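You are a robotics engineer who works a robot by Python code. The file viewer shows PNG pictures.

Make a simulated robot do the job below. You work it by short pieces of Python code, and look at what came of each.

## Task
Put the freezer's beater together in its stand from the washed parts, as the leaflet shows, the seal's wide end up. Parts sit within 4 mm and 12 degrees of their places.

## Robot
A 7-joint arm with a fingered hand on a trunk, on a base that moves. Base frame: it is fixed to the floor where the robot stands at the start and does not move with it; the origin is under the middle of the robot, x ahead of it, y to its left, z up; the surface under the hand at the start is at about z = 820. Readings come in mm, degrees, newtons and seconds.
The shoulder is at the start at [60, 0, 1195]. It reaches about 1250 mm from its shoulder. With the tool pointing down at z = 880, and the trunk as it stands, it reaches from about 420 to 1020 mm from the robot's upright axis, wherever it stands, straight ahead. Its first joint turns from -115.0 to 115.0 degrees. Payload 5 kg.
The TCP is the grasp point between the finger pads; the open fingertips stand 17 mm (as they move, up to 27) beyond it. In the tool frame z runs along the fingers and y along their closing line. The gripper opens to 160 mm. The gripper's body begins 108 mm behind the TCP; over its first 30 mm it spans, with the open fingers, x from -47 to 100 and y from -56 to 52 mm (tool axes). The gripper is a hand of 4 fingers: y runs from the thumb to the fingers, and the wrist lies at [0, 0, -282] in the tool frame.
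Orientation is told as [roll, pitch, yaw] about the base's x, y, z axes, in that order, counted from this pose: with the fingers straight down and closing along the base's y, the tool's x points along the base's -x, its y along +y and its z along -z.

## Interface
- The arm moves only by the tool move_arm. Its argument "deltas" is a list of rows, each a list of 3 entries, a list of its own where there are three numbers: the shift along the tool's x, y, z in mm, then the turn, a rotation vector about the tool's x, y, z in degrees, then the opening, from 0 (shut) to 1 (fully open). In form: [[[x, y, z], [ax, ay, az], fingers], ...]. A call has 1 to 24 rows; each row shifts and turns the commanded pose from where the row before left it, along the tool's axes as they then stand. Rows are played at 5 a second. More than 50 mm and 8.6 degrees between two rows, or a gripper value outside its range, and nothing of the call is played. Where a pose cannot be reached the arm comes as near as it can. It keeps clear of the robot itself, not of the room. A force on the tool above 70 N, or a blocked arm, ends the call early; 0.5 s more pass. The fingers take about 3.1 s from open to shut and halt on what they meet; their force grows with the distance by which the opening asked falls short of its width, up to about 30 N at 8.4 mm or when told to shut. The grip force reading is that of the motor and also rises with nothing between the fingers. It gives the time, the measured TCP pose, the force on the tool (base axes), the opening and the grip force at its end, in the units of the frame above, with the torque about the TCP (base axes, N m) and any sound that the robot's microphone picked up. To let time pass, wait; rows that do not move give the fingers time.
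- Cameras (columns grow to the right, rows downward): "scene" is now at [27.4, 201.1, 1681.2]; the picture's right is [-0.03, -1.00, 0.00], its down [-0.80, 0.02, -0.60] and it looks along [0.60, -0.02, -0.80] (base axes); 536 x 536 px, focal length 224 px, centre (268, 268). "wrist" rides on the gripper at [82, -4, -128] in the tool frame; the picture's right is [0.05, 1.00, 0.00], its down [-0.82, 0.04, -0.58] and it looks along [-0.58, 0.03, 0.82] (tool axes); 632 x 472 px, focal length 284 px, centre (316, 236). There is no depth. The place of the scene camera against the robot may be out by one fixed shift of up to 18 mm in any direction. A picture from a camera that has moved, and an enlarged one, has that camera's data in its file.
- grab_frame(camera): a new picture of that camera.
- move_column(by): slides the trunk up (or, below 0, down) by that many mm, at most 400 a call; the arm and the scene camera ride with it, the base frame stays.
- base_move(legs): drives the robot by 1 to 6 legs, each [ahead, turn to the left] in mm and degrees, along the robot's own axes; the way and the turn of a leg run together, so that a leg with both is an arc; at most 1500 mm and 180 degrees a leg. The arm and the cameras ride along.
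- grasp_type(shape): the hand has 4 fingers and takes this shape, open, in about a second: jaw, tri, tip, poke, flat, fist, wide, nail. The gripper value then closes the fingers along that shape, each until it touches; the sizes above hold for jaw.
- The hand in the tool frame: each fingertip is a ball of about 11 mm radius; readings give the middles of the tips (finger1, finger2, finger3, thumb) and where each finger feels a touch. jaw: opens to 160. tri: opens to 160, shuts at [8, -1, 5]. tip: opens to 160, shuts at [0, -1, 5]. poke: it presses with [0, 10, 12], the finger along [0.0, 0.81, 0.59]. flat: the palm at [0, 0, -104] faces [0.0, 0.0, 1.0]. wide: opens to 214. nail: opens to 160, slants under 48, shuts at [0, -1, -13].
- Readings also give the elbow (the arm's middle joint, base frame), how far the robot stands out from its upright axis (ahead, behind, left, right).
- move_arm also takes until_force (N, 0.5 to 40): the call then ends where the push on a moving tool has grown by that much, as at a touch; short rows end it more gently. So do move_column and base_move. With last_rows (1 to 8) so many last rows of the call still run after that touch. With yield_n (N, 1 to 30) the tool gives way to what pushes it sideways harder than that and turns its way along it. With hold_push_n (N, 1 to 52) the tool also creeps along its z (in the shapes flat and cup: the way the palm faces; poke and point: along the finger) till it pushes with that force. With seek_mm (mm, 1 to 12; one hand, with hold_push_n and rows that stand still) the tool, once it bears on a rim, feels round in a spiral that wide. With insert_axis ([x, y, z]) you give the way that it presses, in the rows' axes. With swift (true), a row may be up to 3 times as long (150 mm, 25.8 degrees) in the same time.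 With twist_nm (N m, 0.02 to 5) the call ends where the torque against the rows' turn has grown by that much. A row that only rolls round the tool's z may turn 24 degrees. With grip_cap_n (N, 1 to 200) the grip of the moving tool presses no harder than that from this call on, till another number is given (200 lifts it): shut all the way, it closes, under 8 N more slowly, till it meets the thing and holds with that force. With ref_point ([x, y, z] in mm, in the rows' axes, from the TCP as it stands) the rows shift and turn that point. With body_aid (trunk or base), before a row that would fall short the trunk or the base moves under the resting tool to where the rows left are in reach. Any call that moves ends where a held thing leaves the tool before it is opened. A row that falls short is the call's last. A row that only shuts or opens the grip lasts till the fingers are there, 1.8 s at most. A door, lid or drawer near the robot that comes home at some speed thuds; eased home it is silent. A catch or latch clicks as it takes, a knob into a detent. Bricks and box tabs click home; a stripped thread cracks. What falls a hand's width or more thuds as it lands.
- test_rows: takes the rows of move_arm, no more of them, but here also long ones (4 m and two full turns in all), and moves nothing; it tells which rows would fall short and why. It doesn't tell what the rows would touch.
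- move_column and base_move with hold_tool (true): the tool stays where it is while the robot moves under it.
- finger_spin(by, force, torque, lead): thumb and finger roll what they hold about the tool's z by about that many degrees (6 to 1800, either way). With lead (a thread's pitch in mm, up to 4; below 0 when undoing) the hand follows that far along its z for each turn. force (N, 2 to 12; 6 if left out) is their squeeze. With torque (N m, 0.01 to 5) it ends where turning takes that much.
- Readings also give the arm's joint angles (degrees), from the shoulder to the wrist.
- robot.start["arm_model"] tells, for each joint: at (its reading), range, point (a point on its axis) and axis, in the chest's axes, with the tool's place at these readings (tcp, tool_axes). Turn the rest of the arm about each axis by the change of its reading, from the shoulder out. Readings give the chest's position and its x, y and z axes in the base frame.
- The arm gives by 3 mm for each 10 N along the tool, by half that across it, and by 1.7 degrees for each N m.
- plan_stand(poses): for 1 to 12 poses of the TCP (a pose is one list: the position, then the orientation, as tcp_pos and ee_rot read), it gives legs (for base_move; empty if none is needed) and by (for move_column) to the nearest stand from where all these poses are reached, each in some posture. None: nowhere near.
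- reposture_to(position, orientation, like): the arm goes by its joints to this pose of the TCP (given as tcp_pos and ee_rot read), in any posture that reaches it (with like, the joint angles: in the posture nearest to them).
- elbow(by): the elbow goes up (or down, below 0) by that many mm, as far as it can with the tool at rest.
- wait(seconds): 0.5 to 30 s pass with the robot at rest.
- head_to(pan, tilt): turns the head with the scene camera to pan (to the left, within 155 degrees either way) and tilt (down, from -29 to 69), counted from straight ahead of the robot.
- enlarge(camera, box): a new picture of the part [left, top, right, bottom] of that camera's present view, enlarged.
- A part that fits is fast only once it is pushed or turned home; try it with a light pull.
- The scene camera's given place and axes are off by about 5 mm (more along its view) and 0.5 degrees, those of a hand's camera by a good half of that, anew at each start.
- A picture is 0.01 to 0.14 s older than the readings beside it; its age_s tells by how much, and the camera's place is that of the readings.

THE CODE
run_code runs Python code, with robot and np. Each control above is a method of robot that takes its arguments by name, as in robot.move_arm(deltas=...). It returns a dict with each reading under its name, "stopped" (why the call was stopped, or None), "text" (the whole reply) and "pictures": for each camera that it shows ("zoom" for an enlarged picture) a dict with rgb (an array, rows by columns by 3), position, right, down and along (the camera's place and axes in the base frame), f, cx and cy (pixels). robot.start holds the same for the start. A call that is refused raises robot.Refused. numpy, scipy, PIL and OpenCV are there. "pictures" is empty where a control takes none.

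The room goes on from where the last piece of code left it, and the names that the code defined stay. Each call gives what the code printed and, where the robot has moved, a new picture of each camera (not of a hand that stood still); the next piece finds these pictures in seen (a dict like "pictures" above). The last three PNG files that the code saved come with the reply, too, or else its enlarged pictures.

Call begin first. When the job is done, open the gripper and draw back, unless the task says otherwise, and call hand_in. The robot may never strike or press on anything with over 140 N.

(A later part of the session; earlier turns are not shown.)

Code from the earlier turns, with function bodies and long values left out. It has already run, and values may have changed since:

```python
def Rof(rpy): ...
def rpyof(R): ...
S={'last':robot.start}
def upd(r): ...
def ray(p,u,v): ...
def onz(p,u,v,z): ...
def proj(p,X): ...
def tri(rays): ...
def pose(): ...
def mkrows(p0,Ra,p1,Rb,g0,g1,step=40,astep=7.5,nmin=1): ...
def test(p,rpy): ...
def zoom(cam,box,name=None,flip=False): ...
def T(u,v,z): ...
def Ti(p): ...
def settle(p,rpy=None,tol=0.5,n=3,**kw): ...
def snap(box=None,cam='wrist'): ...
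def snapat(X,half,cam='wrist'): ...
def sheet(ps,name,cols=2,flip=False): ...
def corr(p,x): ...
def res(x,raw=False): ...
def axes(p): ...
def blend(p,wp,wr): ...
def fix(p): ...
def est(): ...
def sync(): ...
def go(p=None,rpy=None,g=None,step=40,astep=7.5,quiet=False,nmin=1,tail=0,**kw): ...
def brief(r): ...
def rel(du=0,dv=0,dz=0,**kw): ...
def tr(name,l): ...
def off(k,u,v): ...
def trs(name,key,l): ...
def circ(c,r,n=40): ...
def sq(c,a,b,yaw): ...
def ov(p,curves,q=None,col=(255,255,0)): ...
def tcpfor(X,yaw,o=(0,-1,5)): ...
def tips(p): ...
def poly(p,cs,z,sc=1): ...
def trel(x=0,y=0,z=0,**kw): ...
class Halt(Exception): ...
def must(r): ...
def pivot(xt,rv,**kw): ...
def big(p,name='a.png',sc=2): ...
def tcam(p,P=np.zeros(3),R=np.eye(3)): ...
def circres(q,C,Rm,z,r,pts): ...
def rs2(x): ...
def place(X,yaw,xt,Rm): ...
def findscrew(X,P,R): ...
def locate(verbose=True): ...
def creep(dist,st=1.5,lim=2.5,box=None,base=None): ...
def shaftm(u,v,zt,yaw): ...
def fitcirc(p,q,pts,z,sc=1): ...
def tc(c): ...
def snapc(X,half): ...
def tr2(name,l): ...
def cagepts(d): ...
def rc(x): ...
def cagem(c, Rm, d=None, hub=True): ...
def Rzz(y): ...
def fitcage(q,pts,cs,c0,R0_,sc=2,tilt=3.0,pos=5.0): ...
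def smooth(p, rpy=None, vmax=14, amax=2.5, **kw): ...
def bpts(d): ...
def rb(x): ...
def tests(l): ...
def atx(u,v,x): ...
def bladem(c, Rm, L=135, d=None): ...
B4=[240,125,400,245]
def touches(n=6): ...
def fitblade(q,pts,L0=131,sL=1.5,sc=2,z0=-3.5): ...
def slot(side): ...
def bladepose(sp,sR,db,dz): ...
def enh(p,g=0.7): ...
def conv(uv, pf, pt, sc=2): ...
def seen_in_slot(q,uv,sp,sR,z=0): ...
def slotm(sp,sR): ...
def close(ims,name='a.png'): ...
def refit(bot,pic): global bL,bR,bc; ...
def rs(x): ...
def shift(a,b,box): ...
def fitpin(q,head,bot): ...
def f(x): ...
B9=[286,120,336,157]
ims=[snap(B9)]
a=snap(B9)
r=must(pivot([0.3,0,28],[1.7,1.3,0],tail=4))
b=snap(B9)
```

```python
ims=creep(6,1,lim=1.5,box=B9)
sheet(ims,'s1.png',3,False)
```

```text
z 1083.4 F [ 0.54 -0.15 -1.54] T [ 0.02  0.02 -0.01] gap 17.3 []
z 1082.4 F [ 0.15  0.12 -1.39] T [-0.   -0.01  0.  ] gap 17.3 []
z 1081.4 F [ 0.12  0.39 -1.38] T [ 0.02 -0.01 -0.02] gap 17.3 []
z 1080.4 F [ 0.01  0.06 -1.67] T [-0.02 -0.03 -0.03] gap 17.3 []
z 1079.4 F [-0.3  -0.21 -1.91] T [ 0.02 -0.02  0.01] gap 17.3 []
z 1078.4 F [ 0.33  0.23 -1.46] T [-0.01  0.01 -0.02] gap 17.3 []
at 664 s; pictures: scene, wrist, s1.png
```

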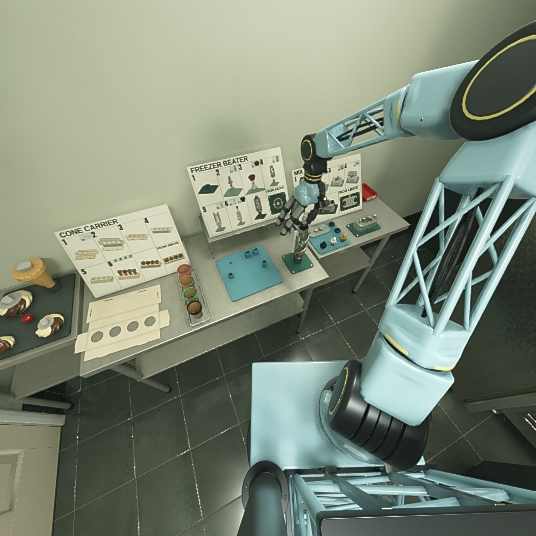

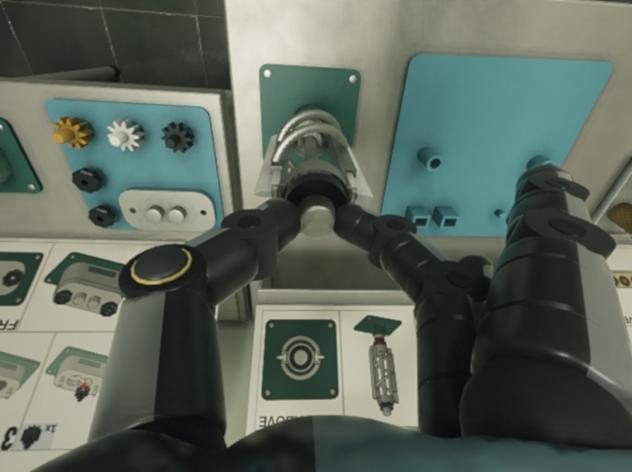

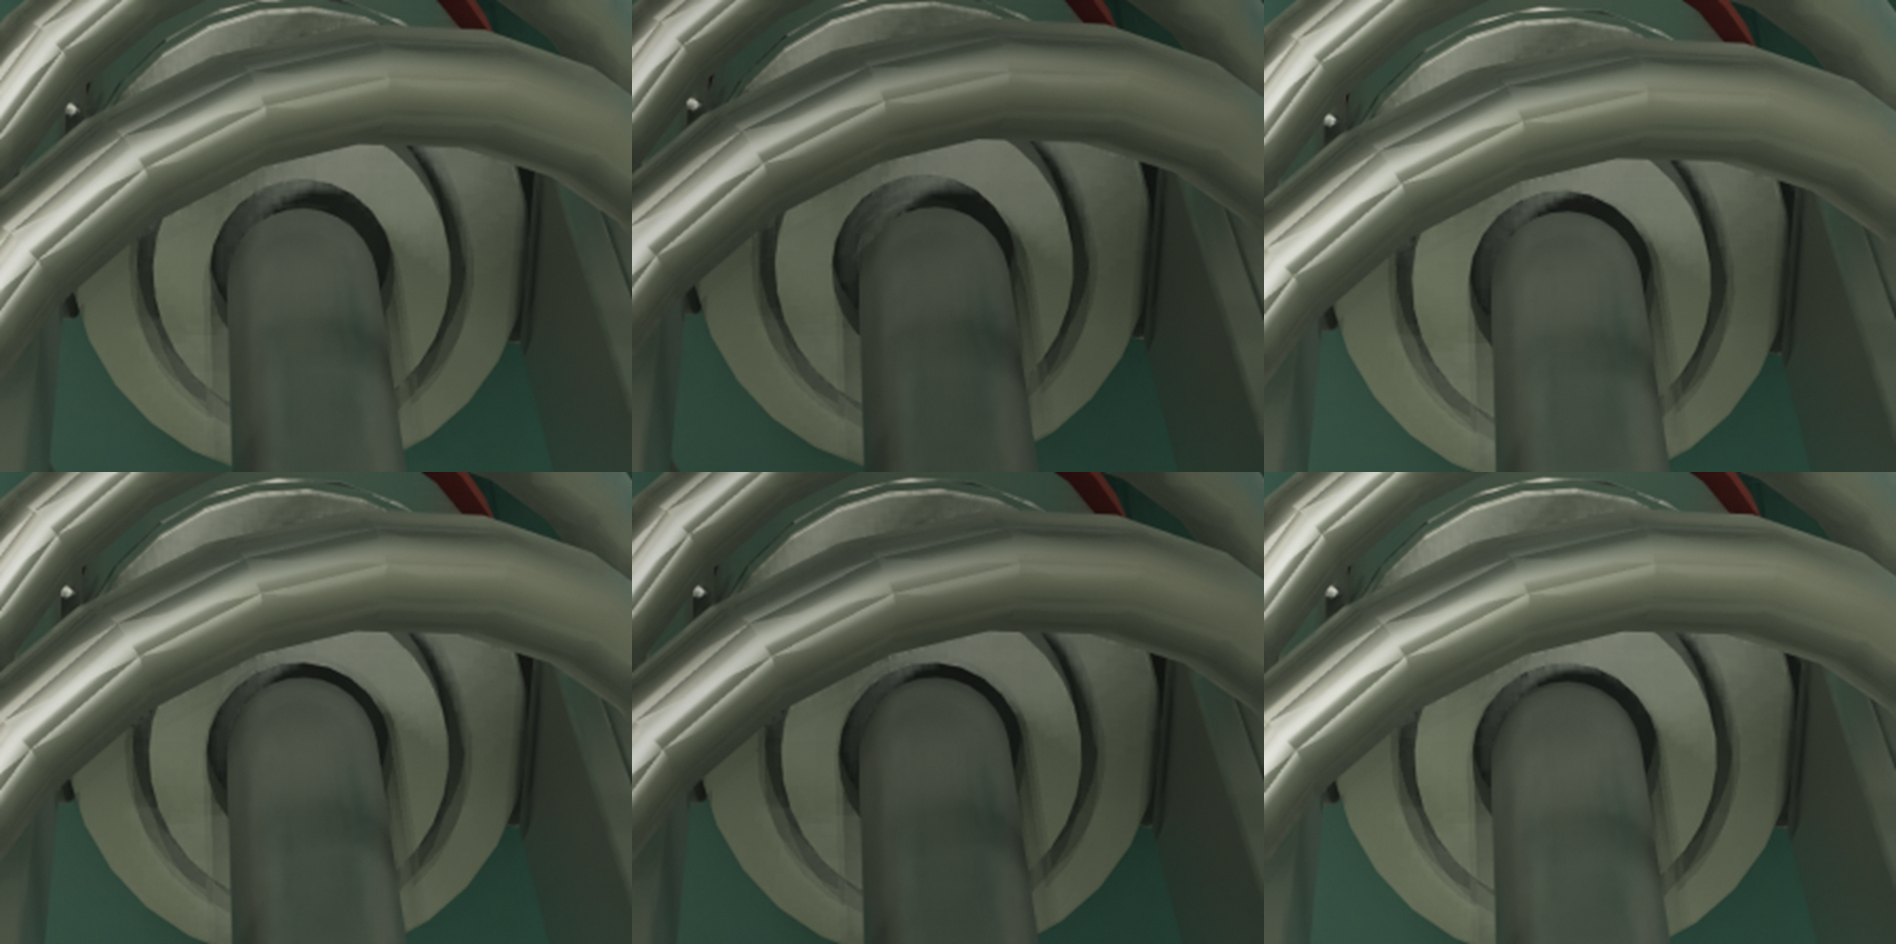

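```python
ims=creep(3.2,0.8,lim=1.8,box=B9,base=[0,0,-1.6])
sheet(ims,'s1.png',2,False)
print(S['last']['touch'],S['last']['tcp_pos'])
```

```text
z 1077.6 F [ 0.01 -0.41 -1.02] T [-0.01  0.   -0.02] gap 17.7 []
z 1076.8 F [-0.02  0.21 -0.37] T [ 0.05 -0.04  0.01] gap 17.7 []
z 1076.0 F [0.01 0.43 2.42] T [ 0.03 -0.06  0.  ] gap 17.4 []
touch
[None, [-1.4, 12.5, 10.0], None, [1.2, -11.2, 4.2]] [706.7, 36.5, 1075.1]
at 667 s; pictures: scene, wrist, s1.png
```

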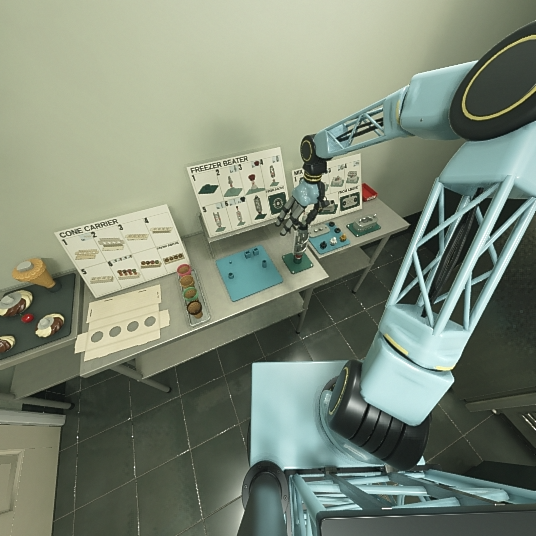

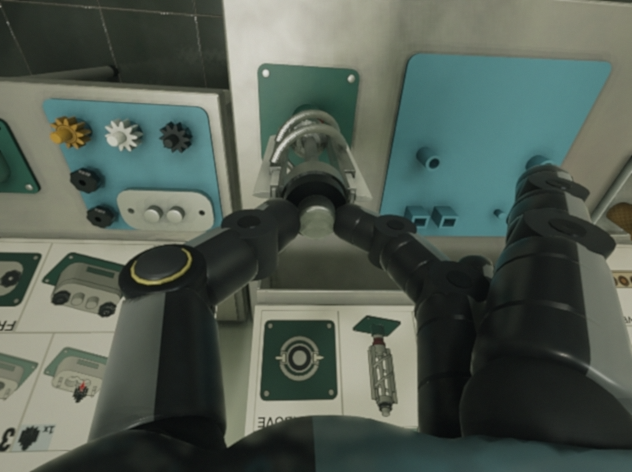

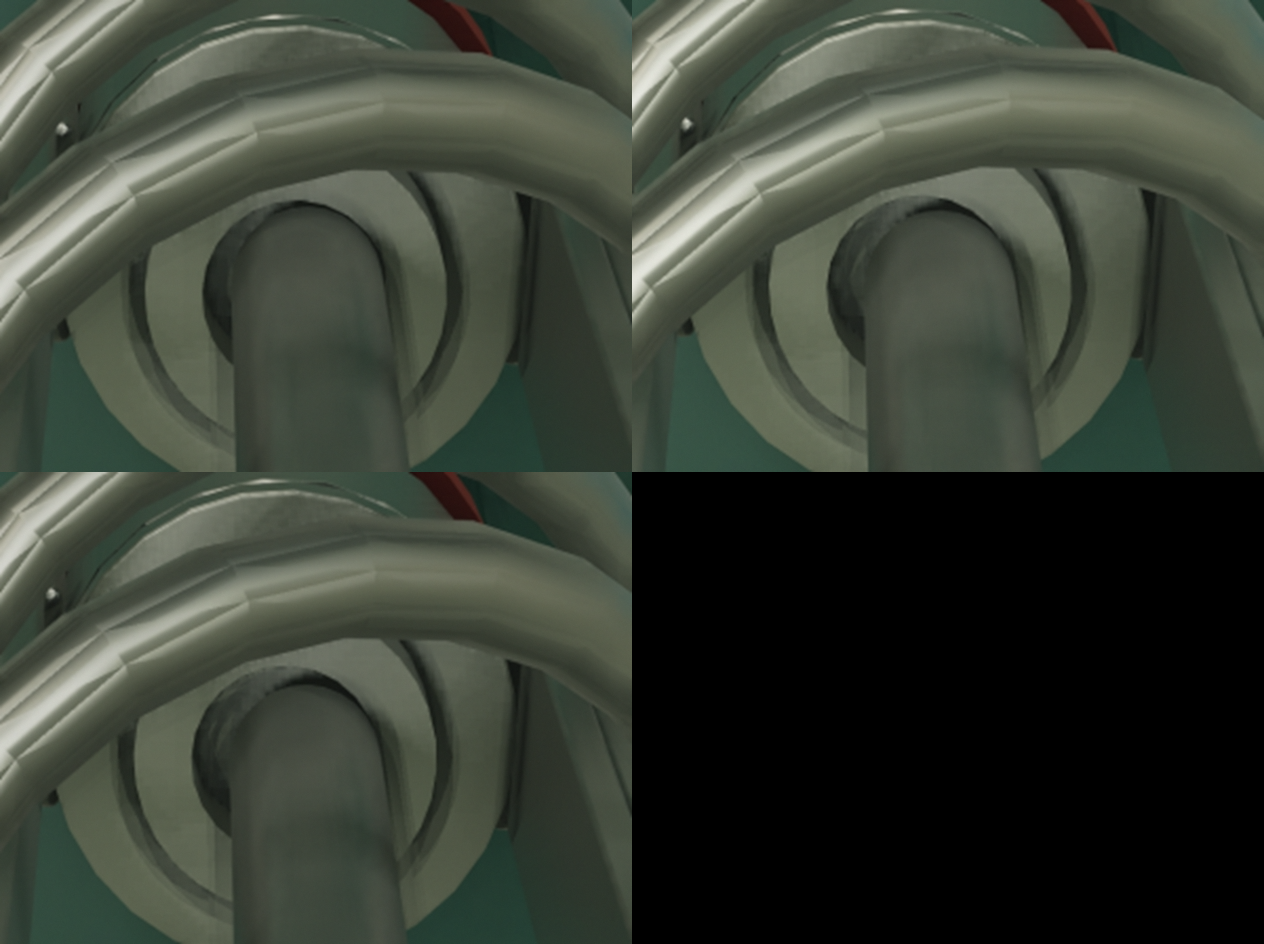

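```python
ims=[]
must(rel(dz=0.4,tail=3));ims.append(snap(B9))
must(go(tail=5,grip_cap_n=3));ims.append(snap(B9))
must(go(tail=5,grip_cap_n=1));ims.append(snap(B9))
must(go(g=0.14,tail=4));ims.append(snap(B9))
must(go(g=0.22,tail=4));ims.append(snap(B9))
sheet(ims,'s1.png',3,False)
```

```text
t 668.4 uvz [ 664.74 -242.62 1075.1 ] cmd [ 663.8  -245.55 1076.36] rot [2.5, 1.3, 23.3] F [-0.12  0.03  2.15] T [0.08, 0.01, 0.02] gap 17.5 gf 9.8 stop None {'touch': [None, [-0.9, 12.2, 9.6], None, [0.7, -10.4, 4.7]]}
t 669.9 uvz [ 664.84 -242.66 1075.4 ] cmd [ 663.8  -245.55 1076.36] rot [2.5, 1.3, 23.3] F [-0.07  0.58  3.35] T [0.06, -0.04, -0.01] gap 17.1 gf 2.6 stop None {'touch': [None, [-2.6, 13.4, 13.0], None, [0.6, -11.4, 5.1]]}
t 671.2 uvz [ 664.74 -242.62 1075.4 ] cmd [ 663.8  -245.55 1076.36] rot [2.5, 1.3, 23.3] F [ 0.19 -0.06  3.28] T [0.05, 0.01, 0.01] gap 17.1 gf 1.0 stop None {'touch': [None, [-2.5, 13.2, 13.7], None, [1.3, -10.8, 4.3]]}
t 673.0 uvz [ 664.74 -242.62 1075.1 ] cmd [ 663.8  -245.55 1076.36] rot [2.4, 1.3, 23.1] F [-0.05 -0.15  2.48] T [0.05, 0.01, -0.01] gap 22.6 gf 0.0 stop None {'touch': [None, [-0.3, 17.7, 15.5], None, None]}
t 674.6 uvz [ 666.1  -242.76 1076.7 ] cmd [ 663.8  -245.55 1076.36] rot [2.3, 1.2, 23.1] F [0.17 0.05 0.63] T [-0.03, -0.03, 0.02] gap 34.6 gf 0.0 stop None {}
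at 675 s; pictures: scene, wrist, s1.png
```

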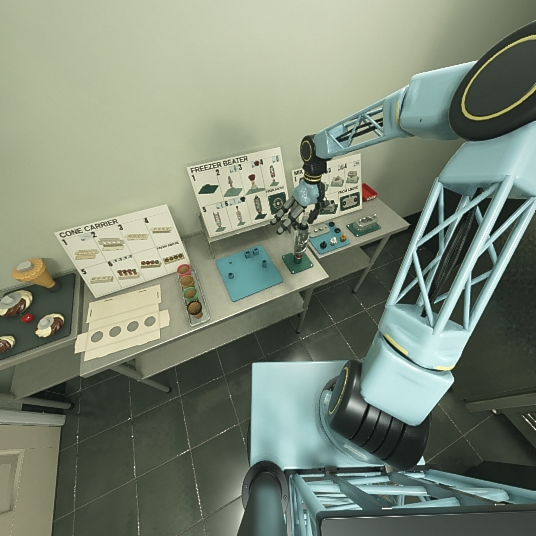

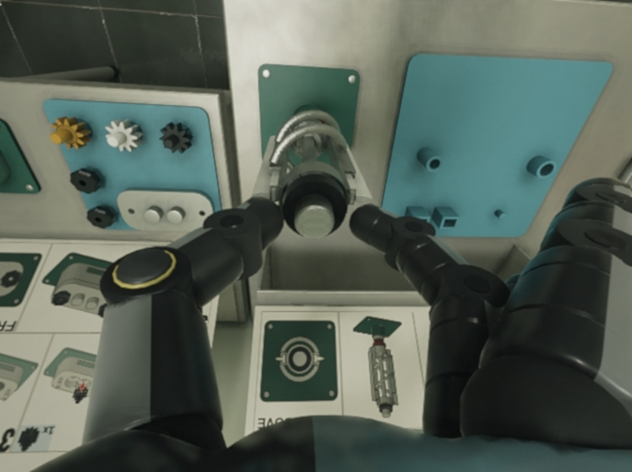

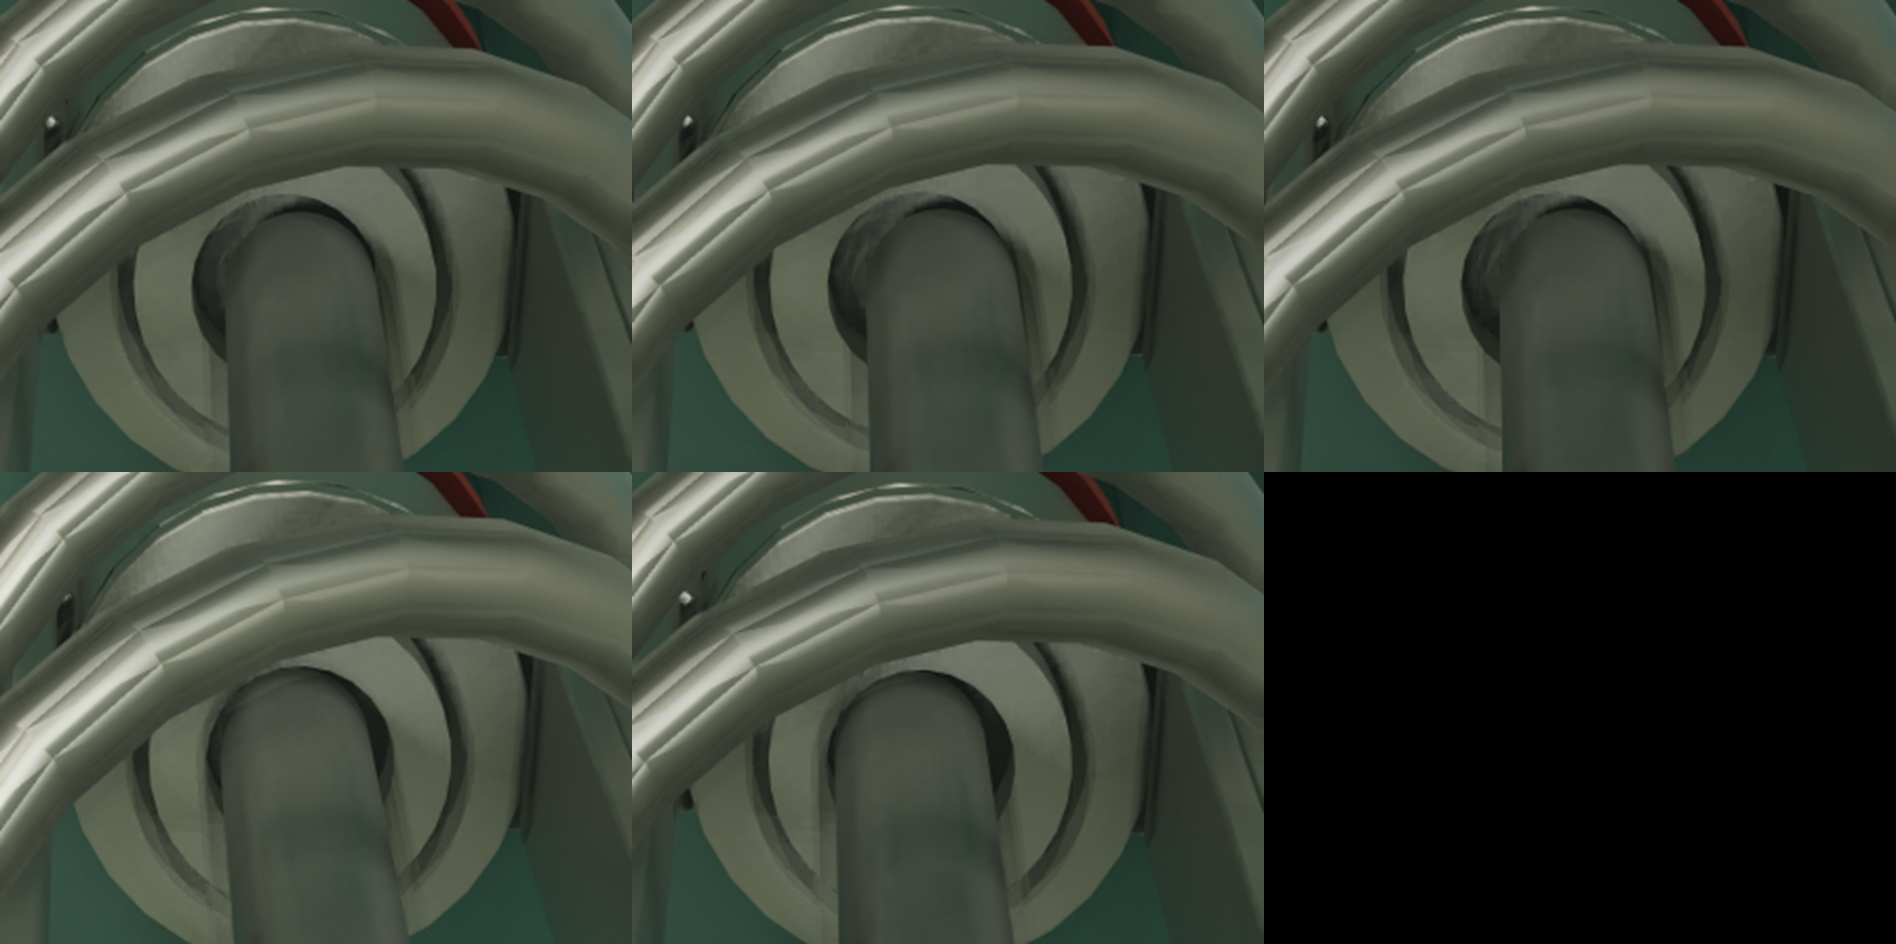

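```python
must(rel(dz=8,step=4))
must(rel(dz=36,step=12,tail=2))
a=snapc(T(665,-243,1063),45)
must(go(T(600,-243,1120),[0,0,23],g=0.6,step=20,tail=1))
must(go(T(540,-243,1010),[0,-45,23],step=20,astep=5,tail=3))
b=snapc(T(665,-243,1063),45)
c=snapc(T(665,-243,918),45)
d=snapc(T(665,-243,960),130)
sheet([a,b,c,d],'s1.png',2,True)
```

```text
t 675.4 uvz [ 664.25 -241.22 1084.8 ] cmd [ 663.8  -245.55 1084.36] rot [2.3, 1.2, 23.1] F [-1.08  0.02 -0.2 ] T [-0.01, 0.01, -0.06] gap 34.6 gf 0.0 stop None {}
t 676.6 uvz [ 663.32 -242.13 1121.4 ] cmd [ 663.8  -245.55 1120.36] rot [2.3, 1.2, 23.1] F [-0.37 -0.13  0.26] T [0.0, 0.01, -0.02] gap 34.6 gf 0.0 stop None {}
t 678.1 uvz [ 599.46 -239.79 1119.2 ] cmd [ 600. -243. 1120.] rot [0.0, 0.1, 23.2] F [0.13 0.05 0.3 ] T [0.04, -0.02, -0.02] gap 95.0 gf 0.1 stop None {}
t 680.6 uvz [ 540.69 -240.81 1010.2 ] cmd [ 540. -243. 1010.] rot [-0.1, -44.8, 23.4] F [ 0.14 -0.26  0.17] T [0.01, 0.0, 0.03] gap 95.0 gf 0.0 stop None {}
at 681 s; pictures: scene, wrist, s1.png
```

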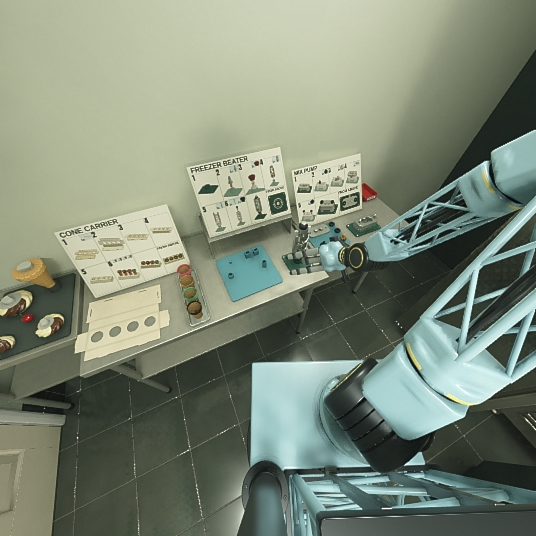

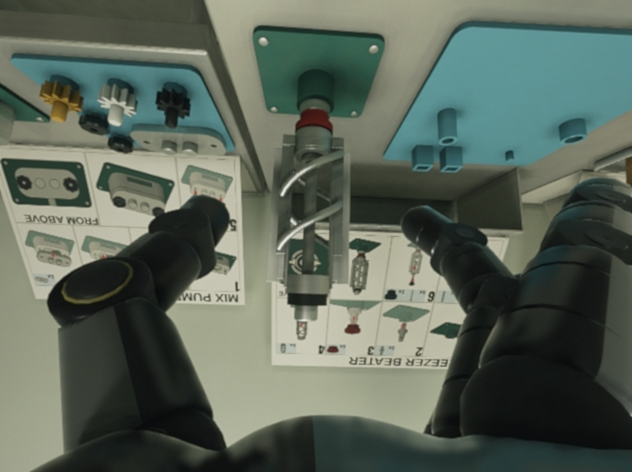

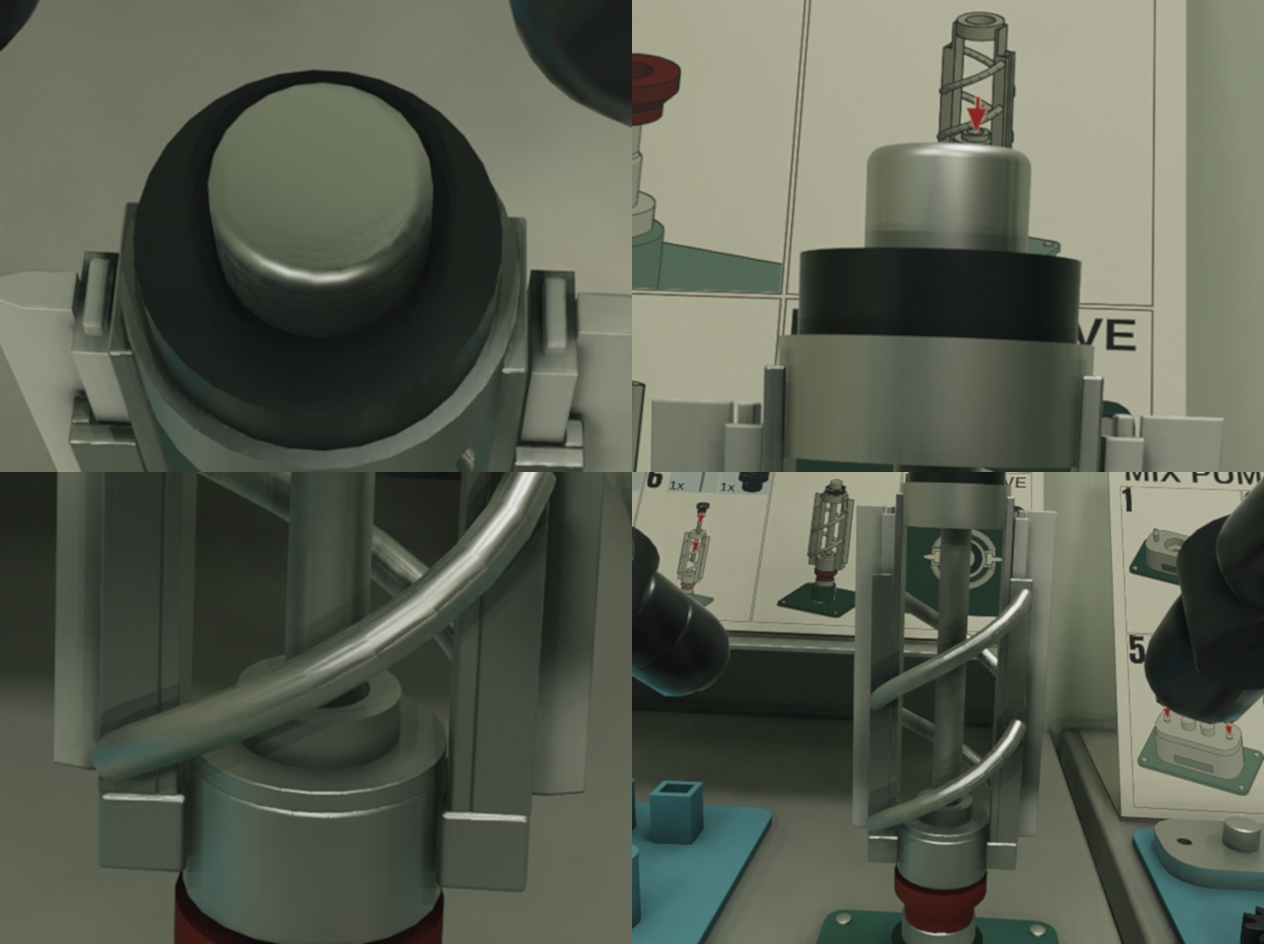

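```python
e=snapc(T(665,-243,865),60)
f=snap([335,228,395,305])
g_=snap([275,150,355,290])
h=snap([360,225,480,315])
sheet([e,f,g_,h],'s1.png',2,True)
```

```text
at 681 s; pictures: s1.png
```

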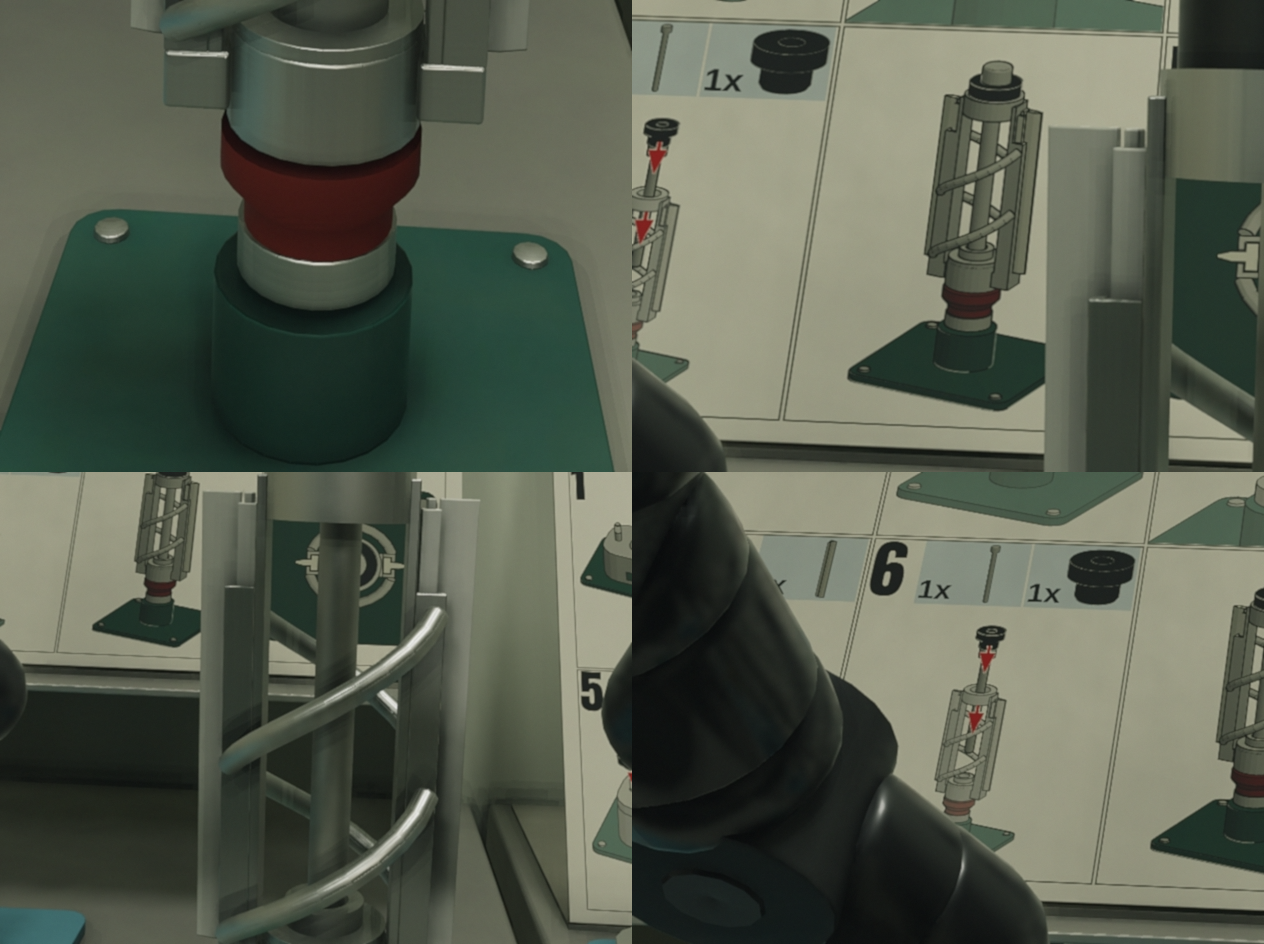

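```python
must(go(T(520,-243,1050),[0,-35,23],step=20,astep=5))
must(go(T(510,-243,1130),[0,-30,23],g=1.0,step=20,astep=5,tail=6,grip_cap_n=200))
r=upd(robot.wait(seconds=3))
print(r['finger_gap'],r['mean force'],r['tcp_pos'])
a=snapc(T(665,-243,960),170)
b=snapc(T(665,-243,1055),45)
c=snap([170,140,390,330],'scene')
d=snapc(T(665,-243,900),55)
sheet([a['rgb'][::-1,::-1],b['rgb'][::-1,::-1],c['rgb'],d['rgb'][::-1,::-1]],'s1.png',2,False)
```

```text
t 681.7 uvz [ 519.2  -241.79 1049.8 ] cmd [ 520. -243. 1050.] rot [-0.3, -34.8, 23.3] F [-0.13 -0.05  0.3 ] T [-0.04, 0.03, 0.04] gap 95.1 gf 0.1 stop None {}
t 684.0 uvz [ 511.18 -239.69 1128.2 ] cmd [ 510. -243. 1130.] rot [-0.1, -30.1, 23.0] F [-0.35  0.19  0.32] T [-0.01, -0.01, 0.01] gap 159.3 gf 0.1 stop None {}
159.3 [0.13, -0.03, -0.01] [564.2, -21.0, 1128.2]
at 687 s; pictures: scene, wrist, s1.png
```

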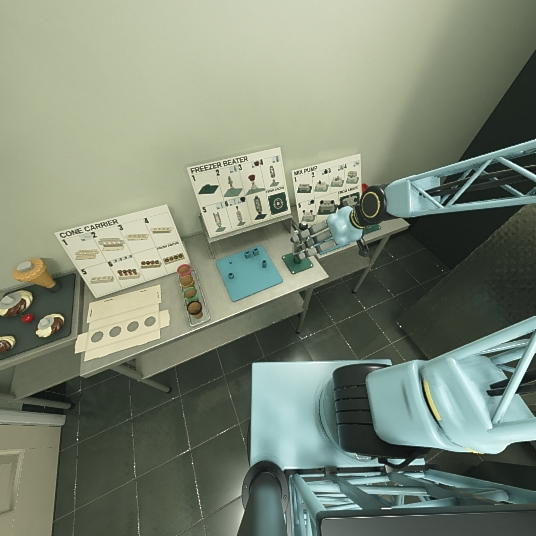

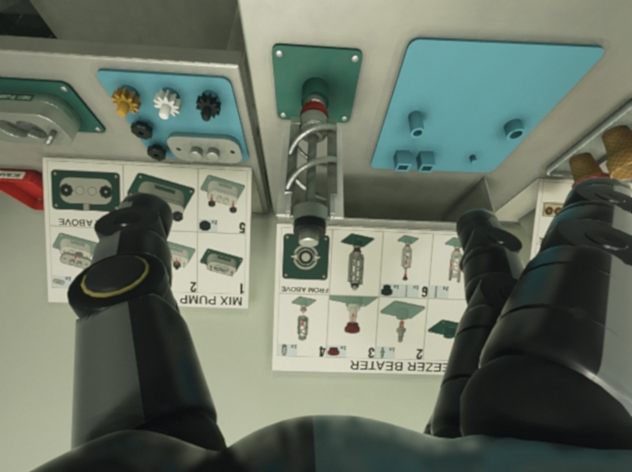

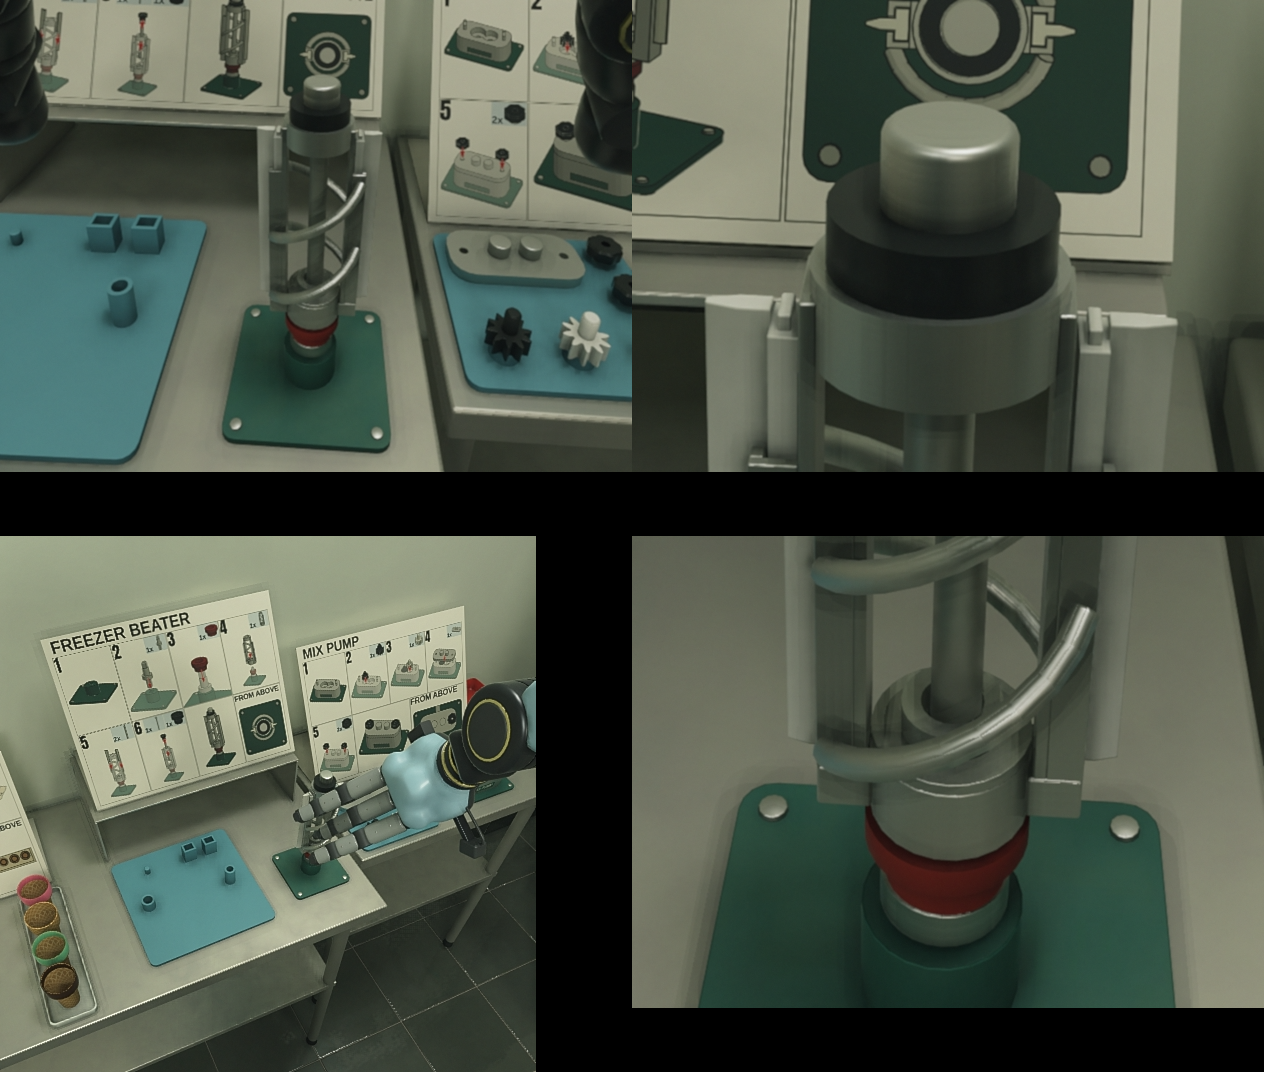

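Request:
hand_in()

```text
Handed in.
```

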